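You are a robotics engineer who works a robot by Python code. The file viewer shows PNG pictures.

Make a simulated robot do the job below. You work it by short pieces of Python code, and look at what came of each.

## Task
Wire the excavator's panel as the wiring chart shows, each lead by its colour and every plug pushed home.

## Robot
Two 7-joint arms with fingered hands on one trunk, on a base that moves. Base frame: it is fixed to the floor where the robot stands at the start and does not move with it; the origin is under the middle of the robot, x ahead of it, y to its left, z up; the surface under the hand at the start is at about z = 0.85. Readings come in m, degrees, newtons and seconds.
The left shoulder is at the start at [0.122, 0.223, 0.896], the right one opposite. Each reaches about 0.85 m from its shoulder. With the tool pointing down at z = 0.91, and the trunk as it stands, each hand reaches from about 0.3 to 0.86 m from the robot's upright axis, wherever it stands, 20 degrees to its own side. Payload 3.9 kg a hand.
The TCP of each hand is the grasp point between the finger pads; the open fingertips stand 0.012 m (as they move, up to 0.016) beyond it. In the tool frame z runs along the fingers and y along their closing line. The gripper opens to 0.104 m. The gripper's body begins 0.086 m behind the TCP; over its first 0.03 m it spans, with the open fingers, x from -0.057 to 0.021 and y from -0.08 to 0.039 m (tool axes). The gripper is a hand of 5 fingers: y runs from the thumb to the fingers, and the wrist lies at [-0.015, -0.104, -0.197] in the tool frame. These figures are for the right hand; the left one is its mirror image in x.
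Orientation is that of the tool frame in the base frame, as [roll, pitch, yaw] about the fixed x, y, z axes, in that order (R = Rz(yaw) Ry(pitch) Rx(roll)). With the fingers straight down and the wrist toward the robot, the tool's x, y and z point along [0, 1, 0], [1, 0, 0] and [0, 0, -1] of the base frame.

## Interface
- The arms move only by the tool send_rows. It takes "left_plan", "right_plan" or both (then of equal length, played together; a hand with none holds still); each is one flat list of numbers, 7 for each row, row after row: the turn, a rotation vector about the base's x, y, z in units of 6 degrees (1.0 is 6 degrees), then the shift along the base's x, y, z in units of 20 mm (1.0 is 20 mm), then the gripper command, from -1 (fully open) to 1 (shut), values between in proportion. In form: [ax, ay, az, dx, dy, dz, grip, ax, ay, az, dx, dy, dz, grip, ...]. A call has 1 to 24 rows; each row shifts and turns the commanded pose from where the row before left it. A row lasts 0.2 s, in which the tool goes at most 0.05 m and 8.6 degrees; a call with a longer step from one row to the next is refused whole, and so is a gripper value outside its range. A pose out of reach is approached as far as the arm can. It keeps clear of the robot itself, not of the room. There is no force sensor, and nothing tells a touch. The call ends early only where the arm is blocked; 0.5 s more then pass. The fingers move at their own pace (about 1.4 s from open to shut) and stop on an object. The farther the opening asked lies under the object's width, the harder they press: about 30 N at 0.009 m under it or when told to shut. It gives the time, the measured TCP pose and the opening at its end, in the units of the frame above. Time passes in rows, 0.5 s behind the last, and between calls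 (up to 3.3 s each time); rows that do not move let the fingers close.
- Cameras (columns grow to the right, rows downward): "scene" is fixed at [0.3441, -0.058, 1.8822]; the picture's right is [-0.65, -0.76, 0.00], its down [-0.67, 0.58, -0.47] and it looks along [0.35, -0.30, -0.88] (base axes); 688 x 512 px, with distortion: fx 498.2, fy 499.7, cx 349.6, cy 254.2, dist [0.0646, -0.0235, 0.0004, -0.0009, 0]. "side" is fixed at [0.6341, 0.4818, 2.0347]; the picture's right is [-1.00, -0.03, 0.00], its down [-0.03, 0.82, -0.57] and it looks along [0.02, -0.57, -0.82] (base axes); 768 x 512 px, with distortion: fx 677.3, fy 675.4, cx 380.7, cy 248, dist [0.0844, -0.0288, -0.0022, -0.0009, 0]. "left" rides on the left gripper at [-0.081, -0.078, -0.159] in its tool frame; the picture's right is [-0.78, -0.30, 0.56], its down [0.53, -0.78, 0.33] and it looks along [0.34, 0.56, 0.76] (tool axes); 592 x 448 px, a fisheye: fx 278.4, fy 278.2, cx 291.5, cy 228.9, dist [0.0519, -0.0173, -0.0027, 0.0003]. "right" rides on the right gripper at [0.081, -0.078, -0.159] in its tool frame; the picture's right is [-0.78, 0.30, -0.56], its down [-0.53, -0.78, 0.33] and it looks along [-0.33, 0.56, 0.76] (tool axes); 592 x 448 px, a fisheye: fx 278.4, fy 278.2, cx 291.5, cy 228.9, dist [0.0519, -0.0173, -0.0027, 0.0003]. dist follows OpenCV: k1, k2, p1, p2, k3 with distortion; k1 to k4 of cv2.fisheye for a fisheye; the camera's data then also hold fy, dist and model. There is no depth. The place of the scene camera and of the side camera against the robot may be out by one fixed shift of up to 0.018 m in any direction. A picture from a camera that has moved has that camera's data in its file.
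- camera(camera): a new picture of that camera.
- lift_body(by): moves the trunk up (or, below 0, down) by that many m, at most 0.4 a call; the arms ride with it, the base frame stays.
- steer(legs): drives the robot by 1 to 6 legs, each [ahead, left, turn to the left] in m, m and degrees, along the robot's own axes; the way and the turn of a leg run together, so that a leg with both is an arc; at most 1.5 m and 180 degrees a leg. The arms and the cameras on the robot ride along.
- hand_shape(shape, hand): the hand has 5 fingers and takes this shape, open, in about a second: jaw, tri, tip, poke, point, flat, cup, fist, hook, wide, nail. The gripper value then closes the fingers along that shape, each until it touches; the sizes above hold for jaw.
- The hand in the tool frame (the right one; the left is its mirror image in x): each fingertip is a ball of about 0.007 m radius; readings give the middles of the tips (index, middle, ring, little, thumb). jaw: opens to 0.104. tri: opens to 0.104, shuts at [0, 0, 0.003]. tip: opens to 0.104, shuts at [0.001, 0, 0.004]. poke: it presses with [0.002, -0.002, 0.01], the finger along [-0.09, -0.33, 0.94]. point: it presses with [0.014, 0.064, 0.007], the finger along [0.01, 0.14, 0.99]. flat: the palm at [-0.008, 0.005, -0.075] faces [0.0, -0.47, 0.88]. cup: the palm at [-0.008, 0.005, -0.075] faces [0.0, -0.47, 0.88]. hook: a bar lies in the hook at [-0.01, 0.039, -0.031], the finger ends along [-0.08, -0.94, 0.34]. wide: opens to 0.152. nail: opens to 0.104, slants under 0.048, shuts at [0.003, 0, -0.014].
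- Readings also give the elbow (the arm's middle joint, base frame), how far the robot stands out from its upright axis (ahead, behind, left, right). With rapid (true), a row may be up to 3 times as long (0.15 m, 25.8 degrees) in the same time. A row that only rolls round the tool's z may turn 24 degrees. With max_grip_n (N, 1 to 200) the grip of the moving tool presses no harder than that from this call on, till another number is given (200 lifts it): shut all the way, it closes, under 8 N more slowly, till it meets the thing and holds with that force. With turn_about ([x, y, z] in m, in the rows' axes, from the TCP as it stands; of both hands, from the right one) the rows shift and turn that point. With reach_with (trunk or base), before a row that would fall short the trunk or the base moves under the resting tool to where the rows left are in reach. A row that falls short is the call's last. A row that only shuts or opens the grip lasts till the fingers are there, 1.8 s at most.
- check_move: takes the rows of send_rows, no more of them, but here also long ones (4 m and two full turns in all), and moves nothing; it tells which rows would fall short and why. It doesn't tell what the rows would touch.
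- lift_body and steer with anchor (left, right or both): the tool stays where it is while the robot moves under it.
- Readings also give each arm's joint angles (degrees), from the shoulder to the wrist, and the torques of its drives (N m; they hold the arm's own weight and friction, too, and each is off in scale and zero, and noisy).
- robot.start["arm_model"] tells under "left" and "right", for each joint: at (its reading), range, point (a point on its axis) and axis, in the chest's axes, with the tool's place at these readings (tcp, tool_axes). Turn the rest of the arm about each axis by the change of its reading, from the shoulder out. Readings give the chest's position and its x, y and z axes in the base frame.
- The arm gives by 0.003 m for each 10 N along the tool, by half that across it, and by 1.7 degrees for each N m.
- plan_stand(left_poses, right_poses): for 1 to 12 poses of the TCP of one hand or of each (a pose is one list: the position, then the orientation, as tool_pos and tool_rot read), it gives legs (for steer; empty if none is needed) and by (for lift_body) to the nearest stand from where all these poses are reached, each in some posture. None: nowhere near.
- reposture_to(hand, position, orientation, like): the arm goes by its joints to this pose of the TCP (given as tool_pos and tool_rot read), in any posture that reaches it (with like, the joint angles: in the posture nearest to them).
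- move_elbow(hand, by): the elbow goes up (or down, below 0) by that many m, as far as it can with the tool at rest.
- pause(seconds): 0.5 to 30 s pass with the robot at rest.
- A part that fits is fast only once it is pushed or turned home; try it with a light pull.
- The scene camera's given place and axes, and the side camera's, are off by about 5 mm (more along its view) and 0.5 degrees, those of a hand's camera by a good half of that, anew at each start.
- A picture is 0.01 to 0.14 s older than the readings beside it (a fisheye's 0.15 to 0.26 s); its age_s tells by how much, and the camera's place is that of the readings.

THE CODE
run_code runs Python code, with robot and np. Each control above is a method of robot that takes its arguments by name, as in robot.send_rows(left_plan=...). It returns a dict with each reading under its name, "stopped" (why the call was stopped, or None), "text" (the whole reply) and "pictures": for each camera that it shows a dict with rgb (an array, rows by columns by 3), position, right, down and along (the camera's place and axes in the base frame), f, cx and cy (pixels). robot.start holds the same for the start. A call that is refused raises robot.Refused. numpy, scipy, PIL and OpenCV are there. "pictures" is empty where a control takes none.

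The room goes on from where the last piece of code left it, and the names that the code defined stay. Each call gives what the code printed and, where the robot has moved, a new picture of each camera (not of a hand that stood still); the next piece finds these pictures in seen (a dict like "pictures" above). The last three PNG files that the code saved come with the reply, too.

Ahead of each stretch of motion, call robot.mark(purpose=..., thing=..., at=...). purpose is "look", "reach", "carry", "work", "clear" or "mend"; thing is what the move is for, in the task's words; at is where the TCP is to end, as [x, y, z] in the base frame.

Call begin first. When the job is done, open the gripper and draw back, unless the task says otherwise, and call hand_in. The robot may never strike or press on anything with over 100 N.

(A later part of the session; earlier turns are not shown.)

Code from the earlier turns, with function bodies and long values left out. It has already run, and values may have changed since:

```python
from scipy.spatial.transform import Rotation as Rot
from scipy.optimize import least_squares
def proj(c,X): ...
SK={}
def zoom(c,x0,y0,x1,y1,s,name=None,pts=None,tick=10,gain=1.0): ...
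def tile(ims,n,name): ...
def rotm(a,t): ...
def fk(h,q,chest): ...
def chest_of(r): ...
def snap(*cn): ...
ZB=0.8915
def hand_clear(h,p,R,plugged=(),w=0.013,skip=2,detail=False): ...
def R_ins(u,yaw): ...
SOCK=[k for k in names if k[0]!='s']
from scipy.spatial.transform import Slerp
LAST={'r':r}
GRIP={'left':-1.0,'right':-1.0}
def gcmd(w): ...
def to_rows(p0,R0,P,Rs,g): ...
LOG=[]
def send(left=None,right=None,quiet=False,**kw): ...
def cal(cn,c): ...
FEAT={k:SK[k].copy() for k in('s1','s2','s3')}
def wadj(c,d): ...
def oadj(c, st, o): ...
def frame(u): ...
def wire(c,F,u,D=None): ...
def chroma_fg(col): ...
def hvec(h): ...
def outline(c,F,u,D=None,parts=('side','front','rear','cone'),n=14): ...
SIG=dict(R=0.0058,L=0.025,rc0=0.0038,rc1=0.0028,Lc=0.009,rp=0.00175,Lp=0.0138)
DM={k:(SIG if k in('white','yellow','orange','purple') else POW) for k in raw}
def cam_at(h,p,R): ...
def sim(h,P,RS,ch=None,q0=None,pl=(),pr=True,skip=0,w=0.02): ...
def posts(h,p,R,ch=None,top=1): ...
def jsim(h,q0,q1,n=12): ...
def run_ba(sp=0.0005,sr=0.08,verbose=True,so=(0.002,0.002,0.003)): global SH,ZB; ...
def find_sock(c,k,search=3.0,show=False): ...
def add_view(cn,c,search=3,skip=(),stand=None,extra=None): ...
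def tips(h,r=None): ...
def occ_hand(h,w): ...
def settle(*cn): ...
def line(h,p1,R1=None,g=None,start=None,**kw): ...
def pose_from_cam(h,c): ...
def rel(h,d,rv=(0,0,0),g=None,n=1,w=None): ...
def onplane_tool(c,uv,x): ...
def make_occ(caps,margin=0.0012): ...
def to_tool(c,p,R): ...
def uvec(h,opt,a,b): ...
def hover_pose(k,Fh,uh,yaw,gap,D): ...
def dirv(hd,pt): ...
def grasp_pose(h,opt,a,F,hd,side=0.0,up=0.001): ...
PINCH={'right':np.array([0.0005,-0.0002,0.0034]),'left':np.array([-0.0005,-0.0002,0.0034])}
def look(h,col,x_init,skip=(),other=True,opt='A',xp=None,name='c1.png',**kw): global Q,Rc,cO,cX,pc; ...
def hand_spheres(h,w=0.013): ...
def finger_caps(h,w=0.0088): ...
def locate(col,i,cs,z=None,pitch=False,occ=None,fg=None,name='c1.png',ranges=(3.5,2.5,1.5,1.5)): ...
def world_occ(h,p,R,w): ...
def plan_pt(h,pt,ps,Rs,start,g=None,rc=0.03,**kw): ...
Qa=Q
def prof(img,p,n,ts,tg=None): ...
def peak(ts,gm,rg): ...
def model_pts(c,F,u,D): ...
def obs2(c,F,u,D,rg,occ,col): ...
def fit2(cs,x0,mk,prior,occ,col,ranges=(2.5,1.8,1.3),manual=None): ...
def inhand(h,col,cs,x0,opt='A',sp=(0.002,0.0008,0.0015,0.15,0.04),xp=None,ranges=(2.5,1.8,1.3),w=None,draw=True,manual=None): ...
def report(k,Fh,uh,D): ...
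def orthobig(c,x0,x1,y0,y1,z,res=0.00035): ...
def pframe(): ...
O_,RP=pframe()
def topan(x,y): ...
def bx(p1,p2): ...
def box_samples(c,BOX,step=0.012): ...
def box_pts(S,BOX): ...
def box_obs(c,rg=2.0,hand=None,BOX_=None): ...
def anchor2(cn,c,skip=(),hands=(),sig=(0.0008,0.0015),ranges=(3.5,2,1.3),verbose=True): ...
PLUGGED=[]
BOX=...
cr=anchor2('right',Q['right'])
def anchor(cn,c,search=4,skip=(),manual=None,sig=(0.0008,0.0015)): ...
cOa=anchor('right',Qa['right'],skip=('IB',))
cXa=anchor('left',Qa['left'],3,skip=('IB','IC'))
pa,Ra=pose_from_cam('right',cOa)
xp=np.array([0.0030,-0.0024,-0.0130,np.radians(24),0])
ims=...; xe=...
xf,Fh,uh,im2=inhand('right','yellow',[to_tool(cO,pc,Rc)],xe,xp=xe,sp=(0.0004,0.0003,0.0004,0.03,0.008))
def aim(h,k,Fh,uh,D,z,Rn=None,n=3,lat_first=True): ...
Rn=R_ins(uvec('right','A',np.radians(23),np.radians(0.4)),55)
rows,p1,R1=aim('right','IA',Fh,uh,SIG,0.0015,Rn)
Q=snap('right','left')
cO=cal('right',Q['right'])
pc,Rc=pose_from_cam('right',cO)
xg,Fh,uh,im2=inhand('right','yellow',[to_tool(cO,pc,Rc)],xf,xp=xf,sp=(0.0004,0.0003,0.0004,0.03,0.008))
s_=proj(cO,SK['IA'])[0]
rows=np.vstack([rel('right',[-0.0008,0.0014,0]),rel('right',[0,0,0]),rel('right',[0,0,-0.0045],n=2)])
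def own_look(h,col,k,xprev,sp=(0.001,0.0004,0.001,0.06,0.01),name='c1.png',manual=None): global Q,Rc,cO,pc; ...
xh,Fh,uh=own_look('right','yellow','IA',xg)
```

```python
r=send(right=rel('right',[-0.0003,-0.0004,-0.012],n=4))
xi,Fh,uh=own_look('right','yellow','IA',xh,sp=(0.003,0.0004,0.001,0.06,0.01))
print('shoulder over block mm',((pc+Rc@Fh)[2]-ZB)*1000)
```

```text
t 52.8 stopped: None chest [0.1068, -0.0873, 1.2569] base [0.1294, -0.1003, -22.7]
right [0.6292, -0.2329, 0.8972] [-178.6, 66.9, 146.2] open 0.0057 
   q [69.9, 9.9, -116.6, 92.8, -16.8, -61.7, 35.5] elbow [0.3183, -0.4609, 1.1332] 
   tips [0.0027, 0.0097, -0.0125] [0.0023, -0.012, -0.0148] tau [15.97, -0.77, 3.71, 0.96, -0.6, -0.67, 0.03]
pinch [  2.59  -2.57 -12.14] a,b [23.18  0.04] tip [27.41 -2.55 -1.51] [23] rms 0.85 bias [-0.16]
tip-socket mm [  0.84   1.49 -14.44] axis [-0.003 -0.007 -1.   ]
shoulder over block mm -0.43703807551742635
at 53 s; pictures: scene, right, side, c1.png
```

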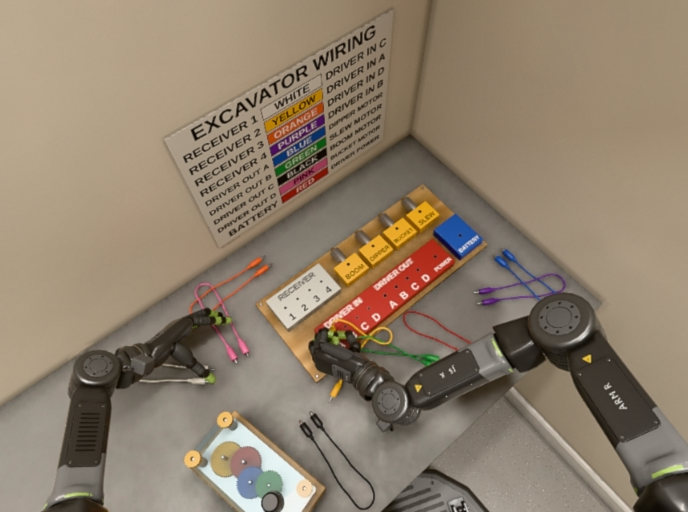

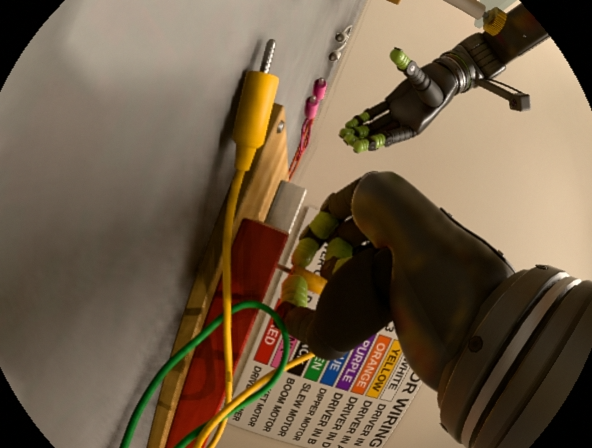

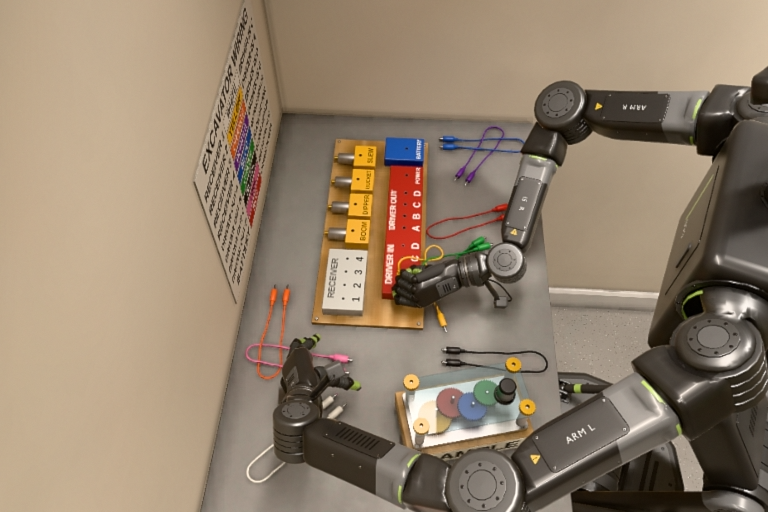

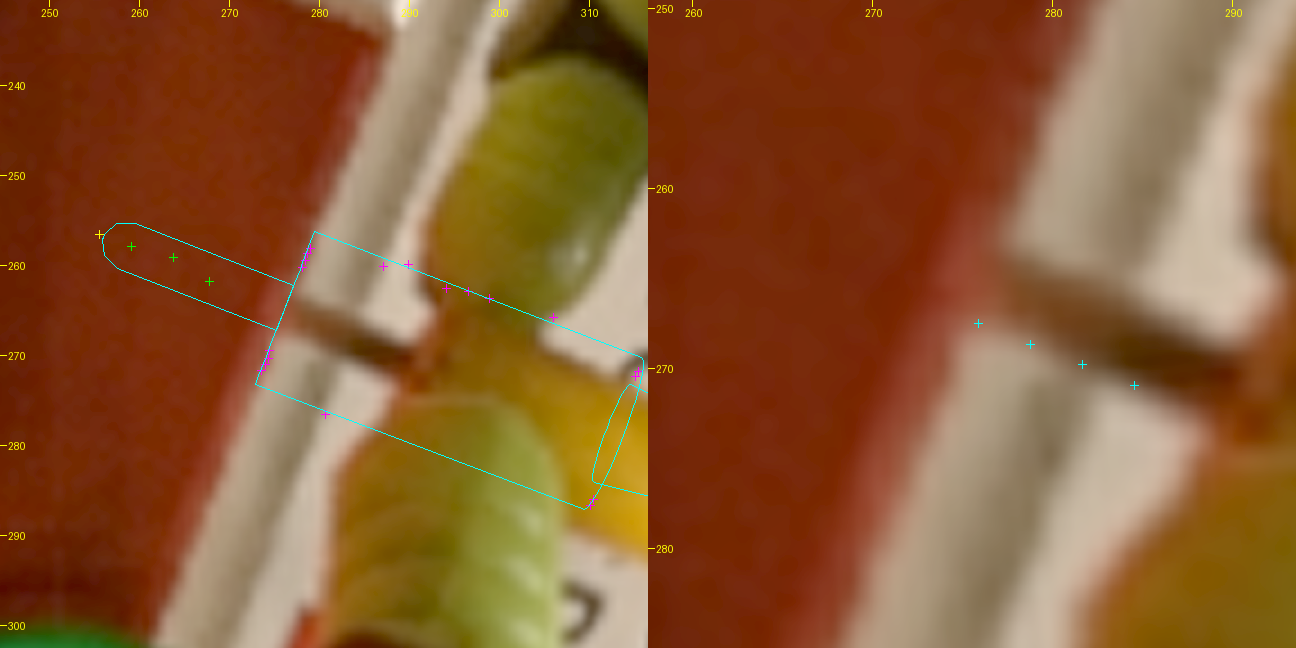

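```python
SNAPS=[]
def snap(*cn):
    q={c:robot.camera(camera=c)['pictures'][c] for c in cn};SNAPS.append((q,LAST['r']));return q
Q=snap('right','left')
cnow=cal('right',Q['right'])
cold=wadj(dict(cr),-cr['nudge'])
def corner_view(c,name=None):
    b=BOX['drv'];pts=[]
    for x in(b[0],b[1]):
        for z in np.linspace(-0.024,-0.002,5): pts.append(np.array([x,b[3],z])@RP.T+O_)
    m=proj(c,SK['IA'])[0]
    return zoom(c,m[0]-50,m[1]-58,m[0]+22,m[1]+14,9,gain=1.8,pts=list(proj(c,pts))+[tuple(m)+((0,255,0),)])
tile([corner_view(cold),corner_view(cnow)],2,'c1.png')
zoom(Q['left'],410,170,520,260,9,'c2.png',gain=1.8)
```

```text
at 53 s; pictures: c1.png, c2.png
```

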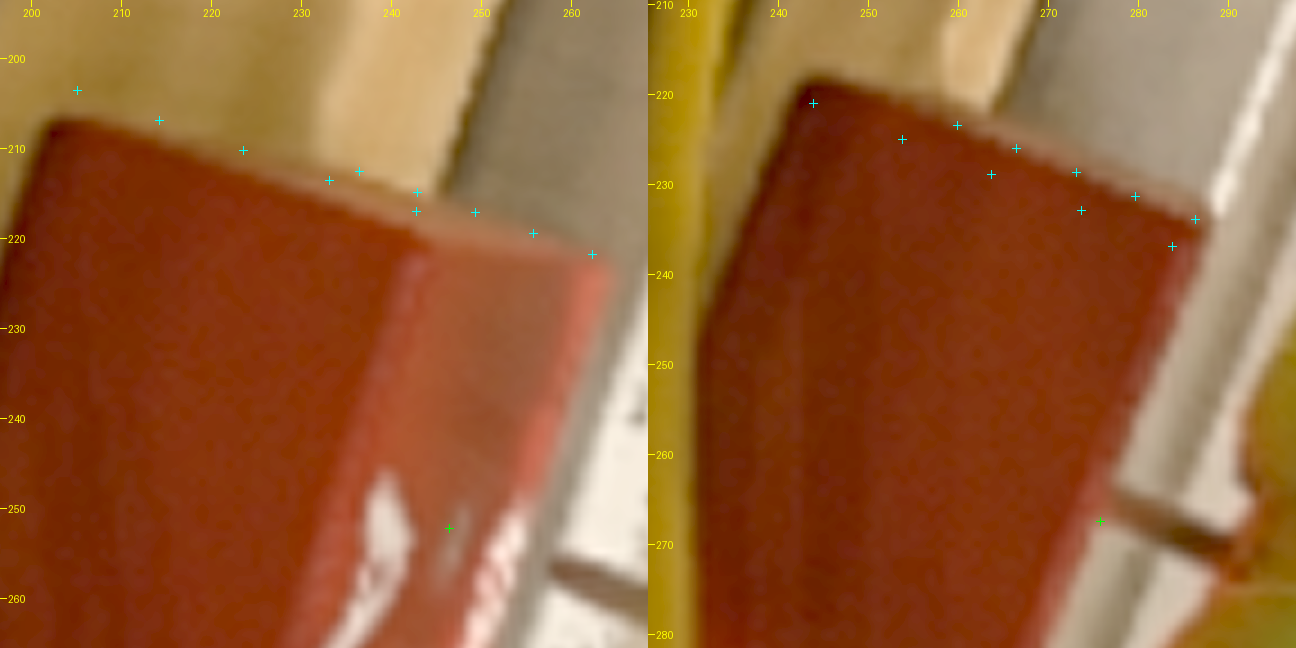

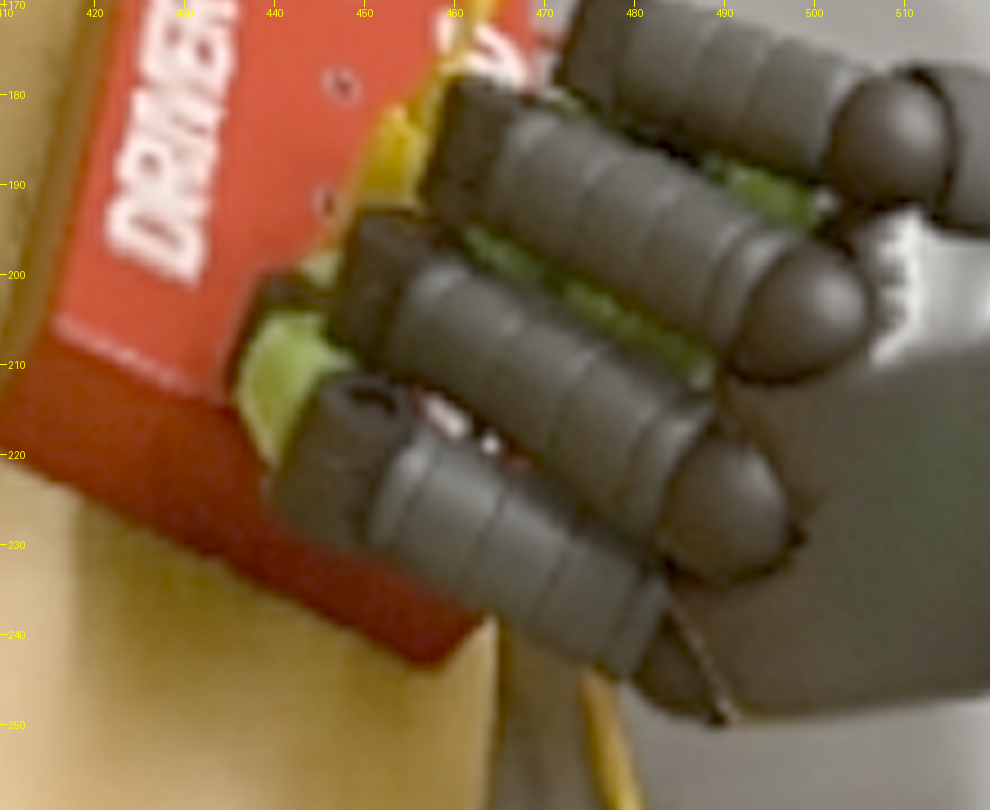

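```python
rows=np.vstack([rel('right',[0,0,0],g=gcmd(0.016)),rel('right',[0,0,0.015],g=gcmd(0.016),n=2)])
r=send(right=rows)
Q=snap('right');a=zoom(Q['right'],240,225,340,315,7,gain=1.8)
r=send(right=np.vstack([rel('right',[0,0,0],g=1.0),rel('right',[0,0,0],g=1.0)]),max_grip_n=15)
Q=snap('right');b=zoom(Q['right'],240,225,340,315,7,gain=1.8);tile([a,b],2,'c1.png')
```

```text
t 54.2 stopped: None chest [0.1073, -0.0878, 1.2565] base [0.1294, -0.1003, -22.7]
right [0.63, -0.2336, 0.9118] [-178.6, 67.0, 146.2] open 0.0157 
   q [72.1, 10.2, -116.6, 95.1, -14.8, -62.6, 34.9] elbow [0.3242, -0.4639, 1.1468] 
   tips [0.003, 0.0158, -0.0127] [0.001, -0.0159, -0.0147] tau [17.51, -1.73, 4.02, 1.52, -1.08, -0.72, 0.06]
t 56.0 stopped: None chest [0.1086, -0.089, 1.256] base [0.1294, -0.1003, -22.7]
right [0.6301, -0.234, 0.9118] [-179.0, 67.1, 145.8] open 0.0053 
   q [72.1, 10.3, -116.6, 95.1, -14.9, -62.6, 34.9] elbow [0.3242, -0.4639, 1.1468] 
   tips [0.0033, 0.0087, -0.0126] [0.0022, -0.0119, -0.0159] tau [16.18, -1.27, 3.89, 1.08, -1.03, -0.54, 0.06]
at 56 s; pictures: scene, right, side, c1.png
```

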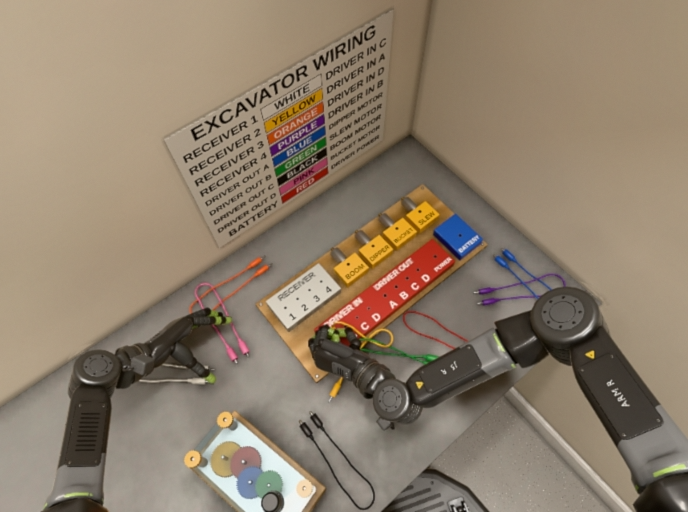

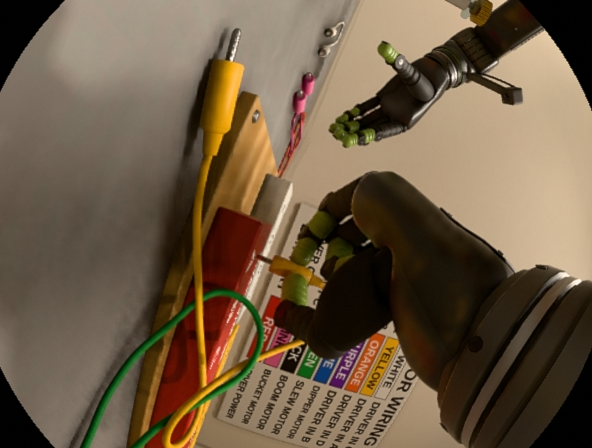

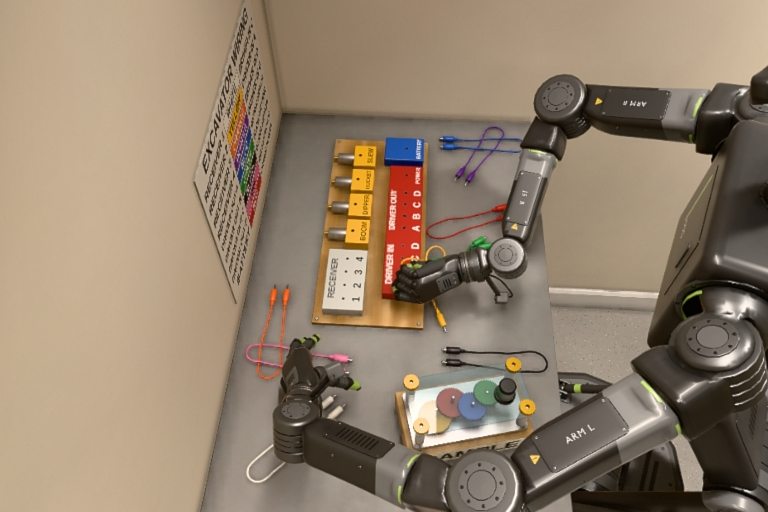

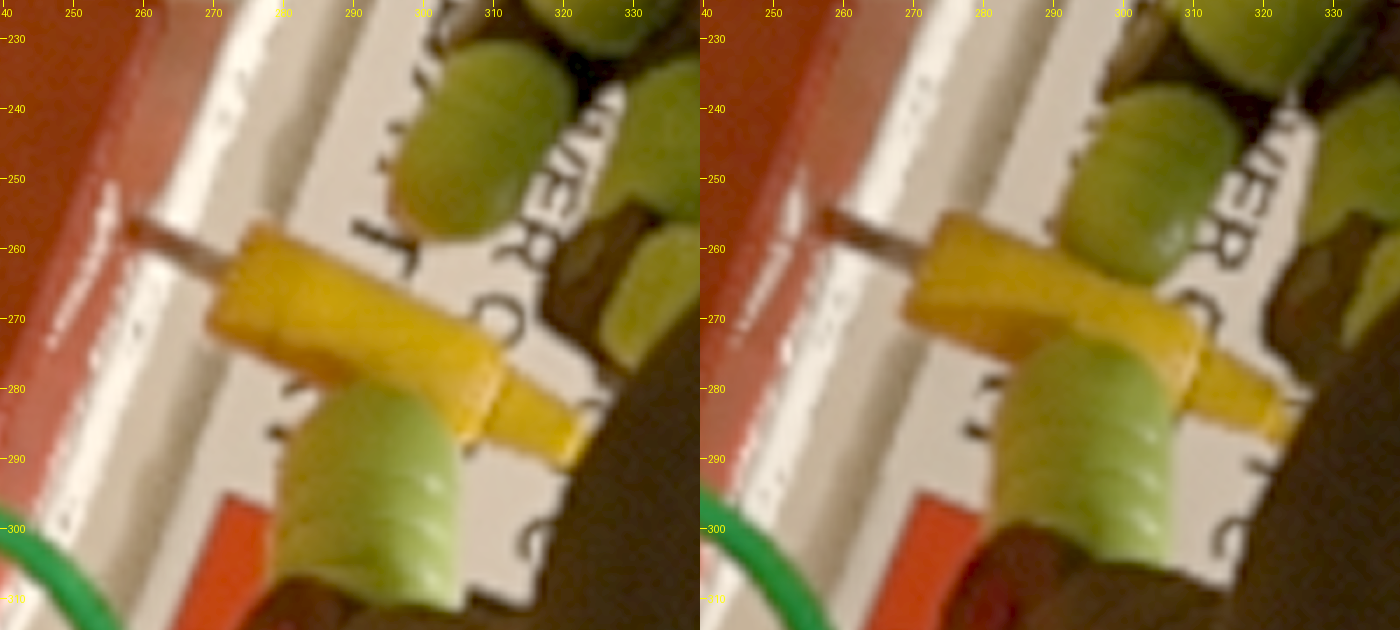

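```python
r=send(right=rel('right',[0,0,-0.012],n=4))
Q=snap('right');b=zoom(Q['right'],240,225,340,315,7,'c1.png',gain=1.8)
```

```text
t 57.4 stopped: None chest [0.1063, -0.0876, 1.2557] base [0.1294, -0.1003, -22.7]
right [0.6299, -0.2335, 0.9055] [-179.0, 67.4, 145.8] open 0.0059 
   q [70.9, 10.0, -116.6, 93.5, -16.2, -62.0, 35.4] elbow [0.3228, -0.4629, 1.1411] 
   tips [0.0047, 0.0091, -0.0137] [0.0008, -0.0124, -0.0166] tau [11.52, 0.5, 1.93, 1.08, 1.06, 0.35, 0.29]
at 57 s; pictures: scene, right, side, c1.png
```

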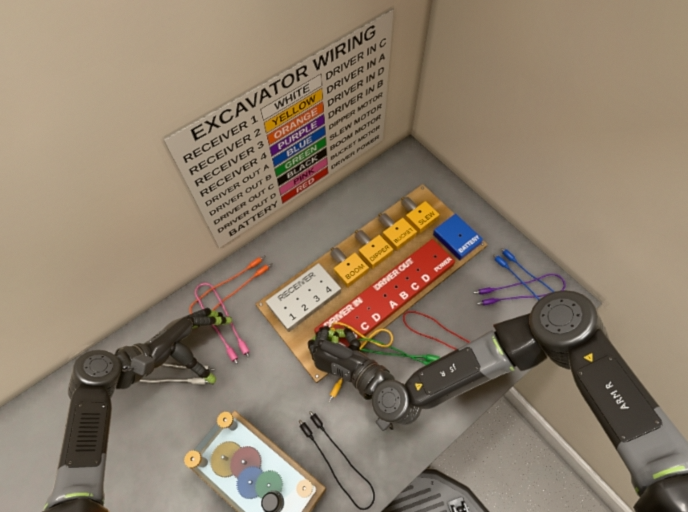

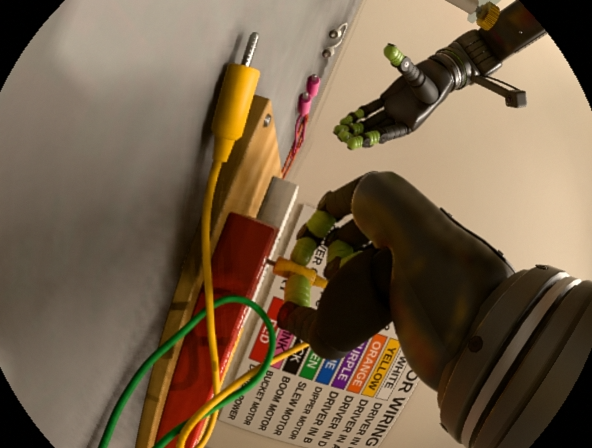

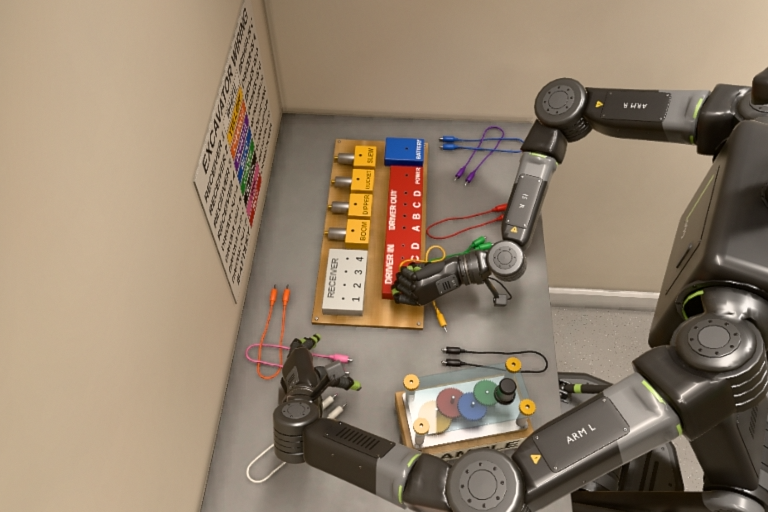

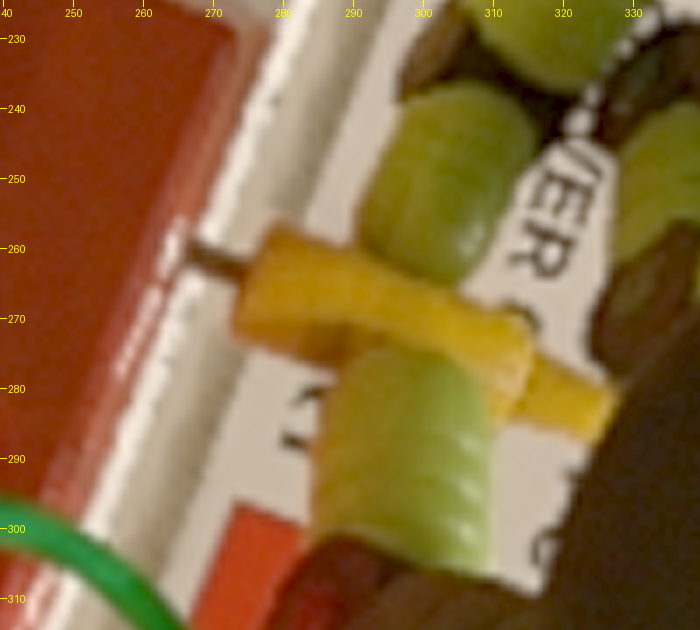

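```python
def force(h,tau0,r=None,pt=None):
    r=r or LAST['r'];p,R,P,A=fk(h,np.radians(r[h+'_joint angles']),chest_of(r));X=p+R@(PINCH[h] if pt is None else pt)
    J=np.cross(A,X-P);dt=np.array(r[h+'_joint torques'])-tau0;w=1/np.array([.5,.4,.3,.3,.2,.15,.1])
    F,*_=np.linalg.lstsq(J*w[:,None],-dt*w,rcond=None);return np.round(F,1),np.round(J@F+dt,2)
tau0=np.mean([[17.51,-1.73,4.02,1.52,-1.08,-0.72,0.06],[17.07,-1.27,4.51,1.25,-1.35,-0.51,0.08],[17.08,-1.36,4.09,1.55,-1.1,-0.5,0.07]],0)
print('force on the hand',force('right',tau0))
print('5 N slip',force('right',tau0,LOG[-4][3]),'after regrip',force('right',tau0,LOG[-2][3]))
Q=snap('right','left');cO=cal('right',Q['right']);pc,Rc=pose_from_cam('right',cO)
s_=proj(cO,SK['IA'])[0]
a=zoom(cO,250,240,325,295,9,gain=1.6,pts=list(proj(cO,[SK['IA']+[0,0,z] for z in np.arange(0,0.04,0.005)])))
cX=anchor('left',Q['left'],3,skip=('IA','IB'))
b=zoom(cX,425,165,480,220,9,gain=1.8,pts=list(proj(cX,[SK['IA']+[0,0,z] for z in np.arange(0,0.045,0.005)])))
tile([a,b],2,'c1.png')
```

```text
force on the hand (array([-0.5,  0.2, 10.3]), array([-0.88,  0.87,  1.3 ,  0.25,  0.58,  0.18,  0.01]))
5 N slip (array([0., 1., 2.]), array([-0.41, -0.14,  0.3 , -0.04,  0.19, -0.06, -0.06])) after regrip (array([-0.8,  0.1,  1.6]), array([-0.51, -0.05,  0.12, -0.06, -0.07, -0.05, -0.04]))
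at 57 s; pictures: c1.png
```

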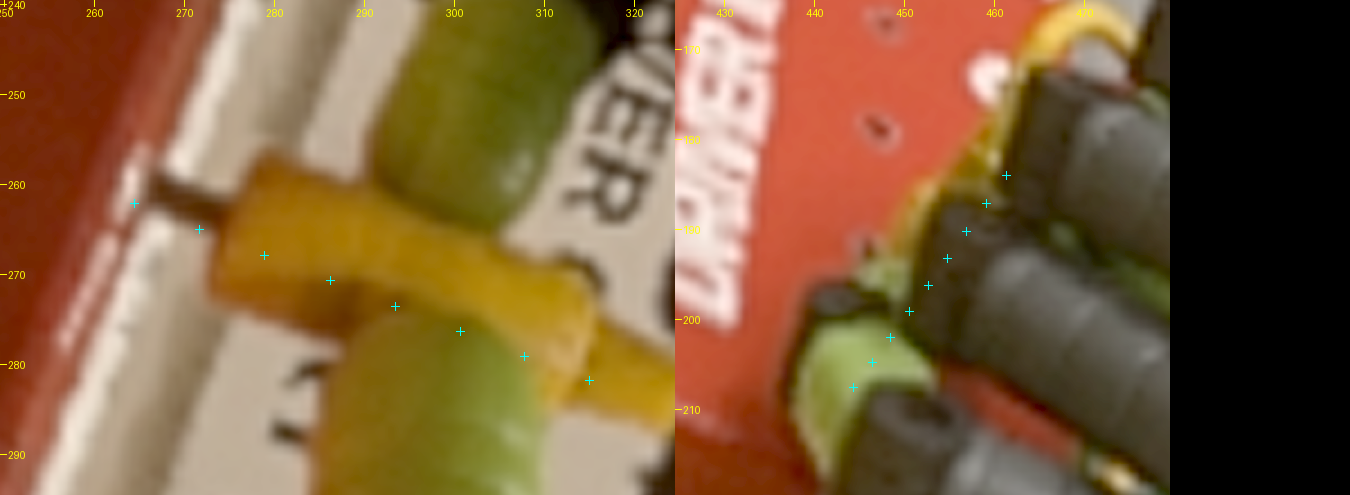

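```python
r=send(right=rel('right',[-0.0014,-0.002,-0.001],n=2));print(force('right',tau0))
def side_by_side(h,k,name='c1.png',other=True):
    global Q,cO,cX,pc,Rc
    o='left' if h=='right' else 'right';Q=snap(h,o) if other else snap(h);cO=cal(h,Q[h]);pc,Rc=pose_from_cam(h,cO)
    m=proj(cO,SK[k]+[0,0,0.017])[0]
    ims=[zoom(cO,m[0]-38,m[1]-30,m[0]+38,m[1]+30,9,gain=1.6,pts=list(proj(cO,[SK[k]+[0,0,z] for z in np.arange(0,0.04,0.005)])))]
    if other:
        cX=anchor(o,Q[o],3,skip=(k,));m=proj(cX,SK[k]+[0,0,0.017])[0]
        ims.append(zoom(cX,m[0]-30,m[1]-30,m[0]+30,m[1]+30,9,gain=1.8,pts=list(proj(cX,[SK[k]+[0,0,z] for z in np.arange(0,0.045,0.005)]))))
    tile(ims,2,name)
side_by_side('right','IA')
```

```text
t 57.9 stopped: None chest [0.1063, -0.0874, 1.2557] base [0.1294, -0.1003, -22.7]
right [0.6312, -0.2329, 0.904] [-179.3, 67.4, 145.6] open 0.0053 
   q [70.8, 10.1, -116.6, 93.5, -16.5, -61.9, 35.6] elbow [0.3211, -0.4624, 1.1391] 
   tips [0.0047, 0.0091, -0.0137] [0.0001, -0.0124, -0.0171] tau [10.6, 1.61, 1.42, 0.67, 1.5, -0.02, 0.23]
(array([ 1.1,  2.2, 10.8]), array([-1.29,  0.7 ,  1.5 ,  0.19,  0.68,  0.11, -0.03]))
at 58 s; pictures: scene, side, c1.png
```

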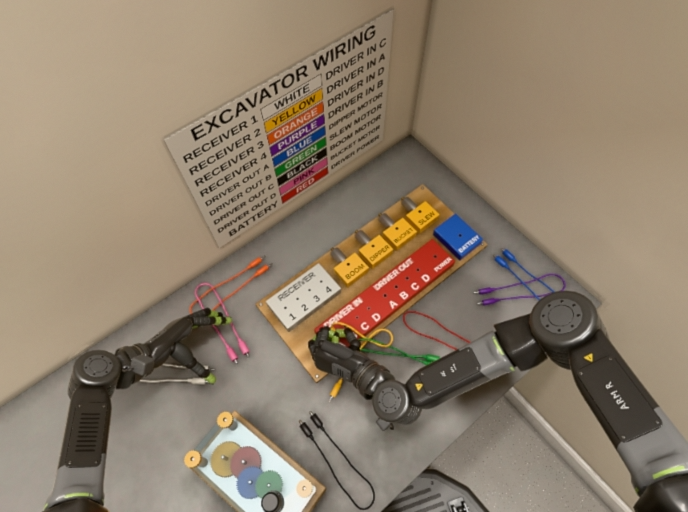

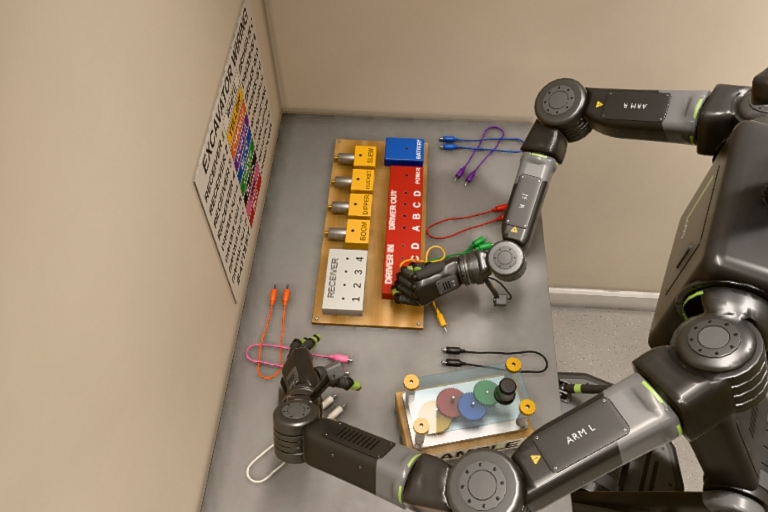

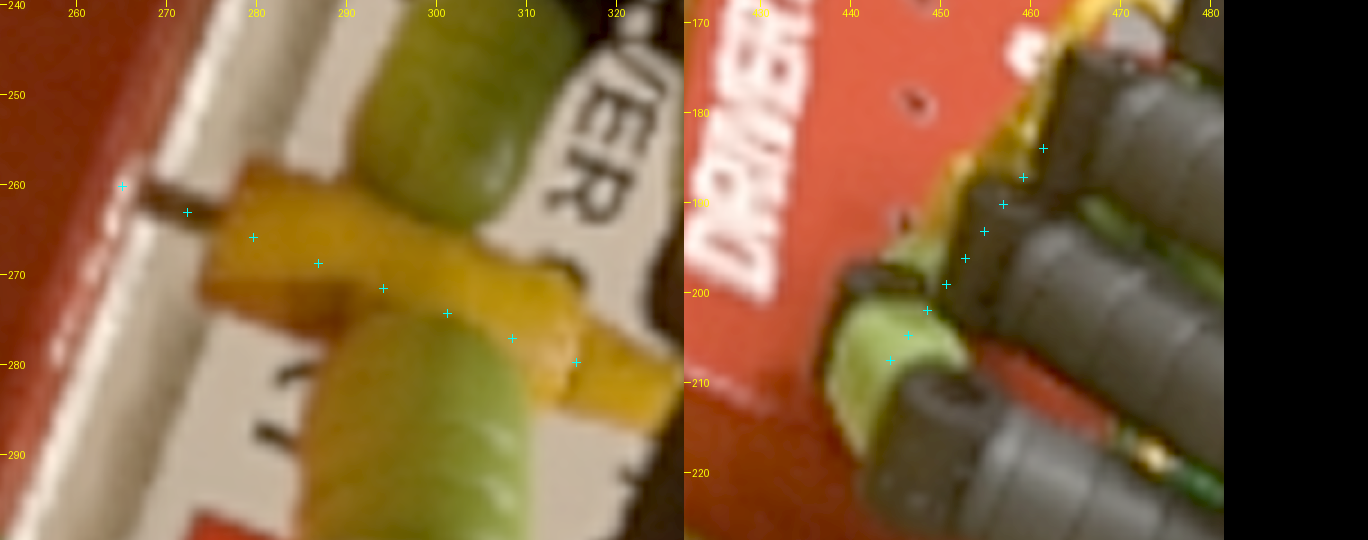

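```python
def roll_rows(h,d,deg,n):
    """shift by d while the thumb side is rolled down by deg about the pinch"""
    y=Rc[:,1]*[1,1,0];y/=np.linalg.norm(y);ax=np.cross(y,[0,0,1.]);G=pc+Rc@PINCH[h];P=[];RS=[]
    for t in np.arange(1,n+1)/n:
        R=rotm(ax,np.radians(deg*t))@Rc;P.append(G+np.array(d)*t-R@PINCH[h]);RS.append(R)
    return to_rows(pc,Rc,P,RS,GRIP[h]),P[-1],RS[-1]
rows,p1,R1=roll_rows('right',[0,0,-0.008],2.0,3);print(R1[:,1],hand_clear('right',p1,R1,w=0.009,detail=True),hand_clear('right',pc,Rc,w=0.009,detail=True))
if hand_clear('right',p1,R1,w=0.009)<0.003:
    rows,p1,R1=roll_rows('right',[0,0,-0.008],0,3);print('no roll',hand_clear('right',p1,R1,w=0.009,detail=True))
r=send(right=rows);print(force('right',tau0))
side_by_side('right','IA')
```

```text
[0.5744 0.8179 0.0332] {'table': (5.1, 32), 'blocks': (7.0, 6)} {'table': (16.1, 32), 'blocks': (16.1, 6)}
t 59.0 stopped: None chest [0.1068, -0.0872, 1.2557] base [0.1294, -0.1003, -22.7]
right [0.6301, -0.2345, 0.8959] [176.0, 67.2, 141.3] open 0.0058 
   q [68.9, 10.5, -116.6, 92.4, -20.0, -61.3, 38.0] elbow [0.3194, -0.4648, 1.1314] 
   tips [0.0047, 0.0091, -0.0137] [0.0028, -0.0111, -0.0157] tau [11.82, 0.87, 1.92, 0.16, 1.0, -0.27, 0.2]
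(array([-0.6,  1.9,  9.5]), array([-1.25,  0.09,  1.11,  0.05,  0.54, -0.07, -0.02]))
at 59 s; pictures: scene, right, side, c1.png
```

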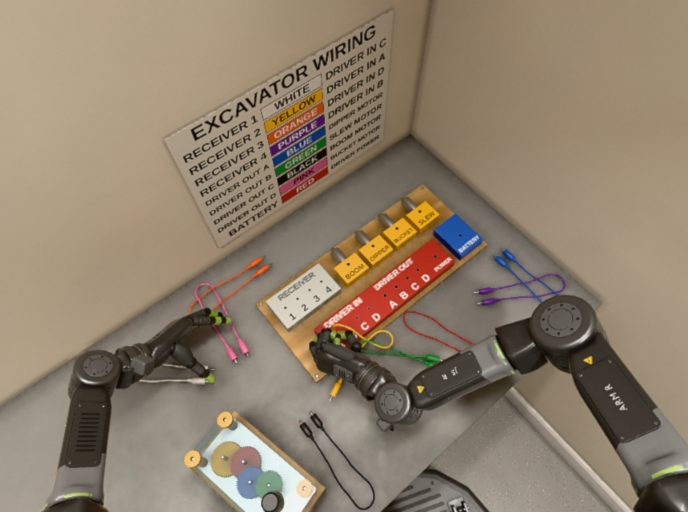

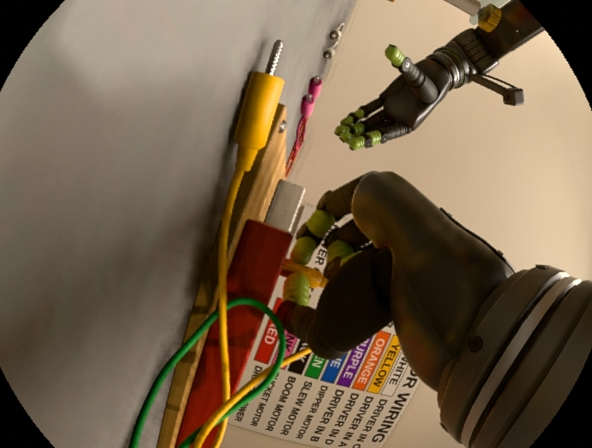

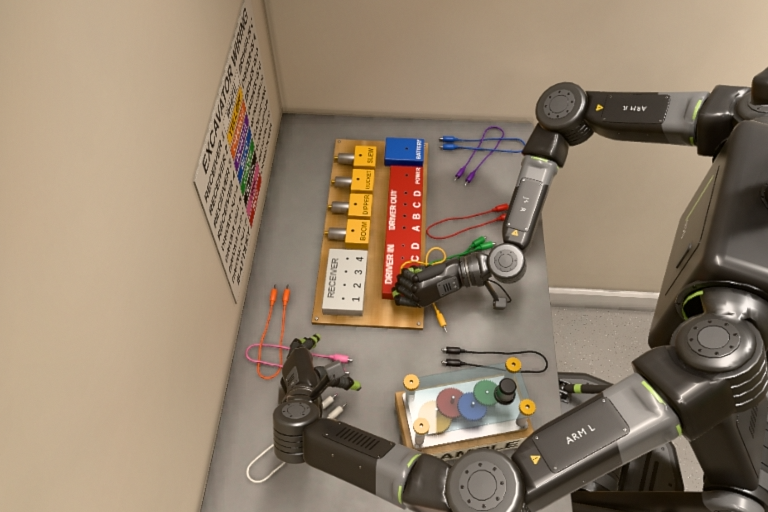

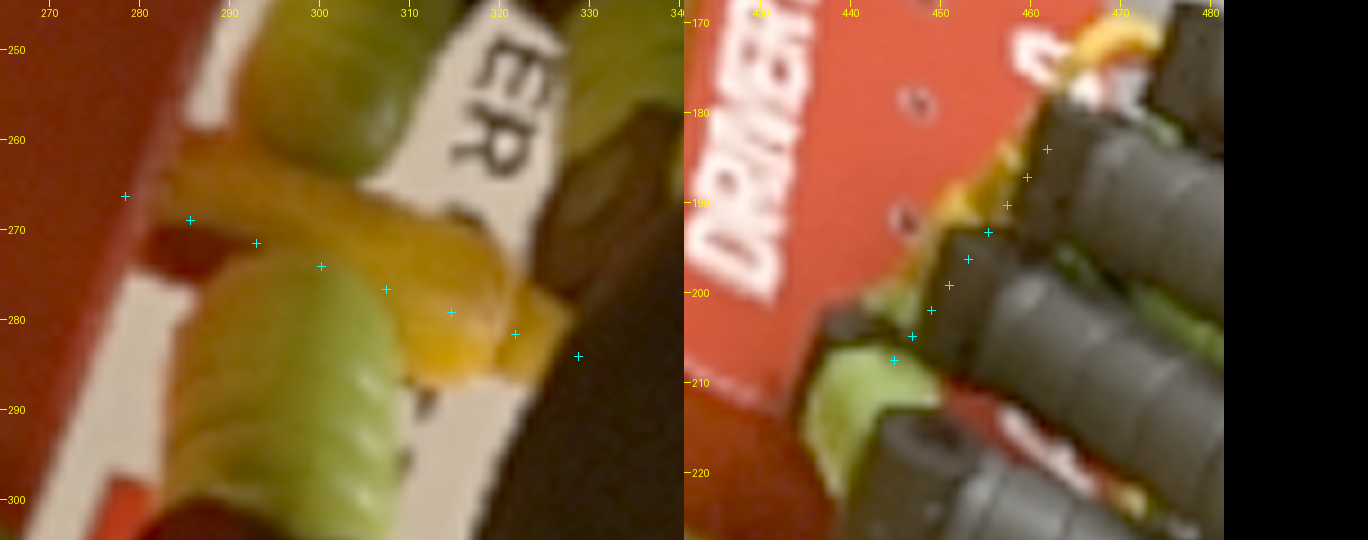

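```python
rows,p1,R1=roll_rows('right',[0.001,0.0015,0.018],-2.0,3);rows[:,6]=gcmd(0.016)
r=send(right=np.vstack([rel('right',[0,0,0.005],g=gcmd(0.016)),rel('right',[0,0,0],g=gcmd(0.016)),rows]));print(force('right',tau0))
side_by_side('right','IA')
```

```text
t 60.5 stopped: None chest [0.1074, -0.0871, 1.2557] base [0.1294, -0.1003, -22.8]
right [0.6305, -0.2337, 0.9138] [-179.0, 67.1, 145.9] open 0.0166 
   q [72.1, 10.6, -116.5, 95.4, -15.1, -62.6, 34.8] elbow [0.3235, -0.4687, 1.1489] 
   tips [0.004, 0.0158, -0.0148] [0.0019, -0.0165, -0.0155] tau [16.83, -0.5, 4.17, 1.91, -1.29, -0.69, -0.08]
(array([ 2.9,  1.2, -1.5]), array([-0.36,  0.47,  0.13,  0.07, -0.16,  0.15, -0.12]))
at 61 s; pictures: scene, right, side, c1.png
```

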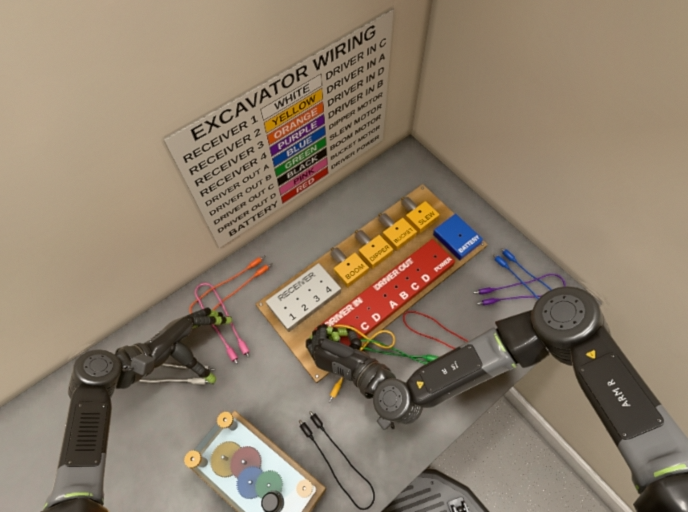

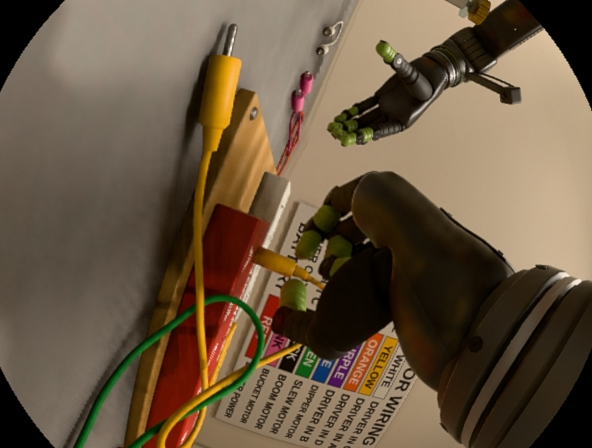

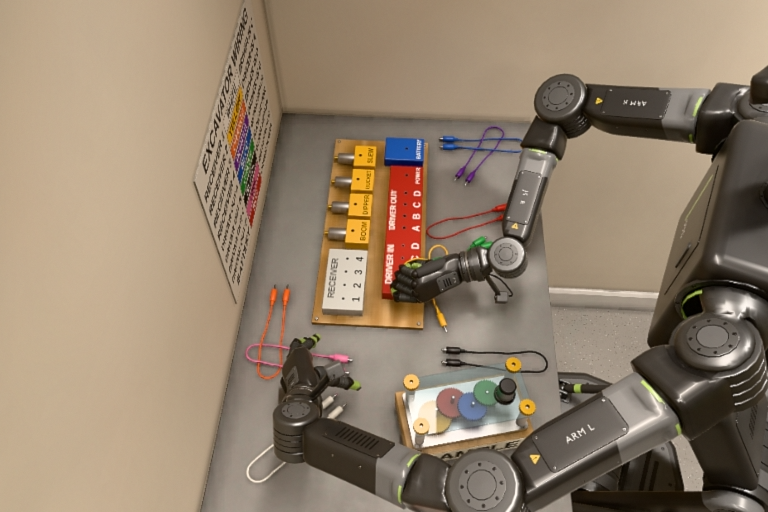

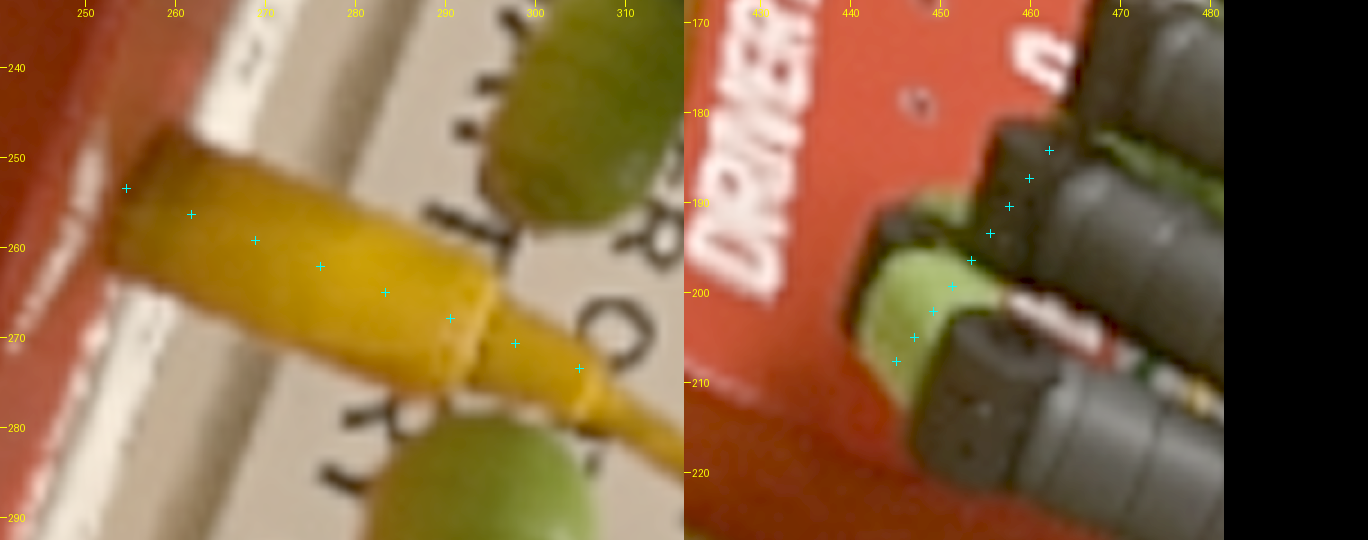

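```python
Qb=Q
r=send(right=np.vstack([rel('right',[0,0,0.002],g=gcmd(0.016)),rel('right',[0,0,0],g=1.0),rel('right',[0,0,0],g=1.0)]),max_grip_n=10)
Q=snap('right');a=zoom(Q['right'],240,225,340,315,7,gain=1.8)
r=send(right=rel('right',[0,0,-0.012],n=3));print(force('right',tau0))
Q=snap('right');b=zoom(Q['right'],240,225,340,315,7,gain=1.8);tile([a,b],2,'c1.png')
```

```text
t 62.9 stopped: None chest [0.1073, -0.0869, 1.2557] base [0.1294, -0.1003, -22.7]
right [0.6312, -0.2329, 0.9162] [-179.2, 67.3, 145.8] open 0.0009 
   q [72.2, 10.5, -116.3, 95.5, -14.9, -62.8, 34.6] elbow [0.3241, -0.4673, 1.1481] 
   tips [0.0026, 0.0055, -0.0116] [0.0026, -0.0125, -0.0148] tau [16.41, -0.38, 3.82, 0.84, -0.69, -0.67, 0.05]
t 63.8 stopped: None chest [0.1067, -0.088, 1.2564] base [0.1294, -0.1003, -22.7]
right [0.6313, -0.2336, 0.9123] [-180.0, 67.9, 144.9] open 0.0014 
   q [71.3, 10.3, -116.1, 94.4, -16.3, -62.4, 35.0] elbow [0.3217, -0.4675, 1.1406] 
   tips [0.0037, 0.0068, -0.0129] [0.0006, -0.0117, -0.0159] tau [5.69, 0.94, -0.43, 0.8, 3.22, 1.59, 0.48]
(array([-2.9, -1.7, 21.5]), array([-1.73,  1.36,  2.38,  0.4 ,  1.14,  0.28, -0.06]))
at 64 s; pictures: scene, right, side, c1.png
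```

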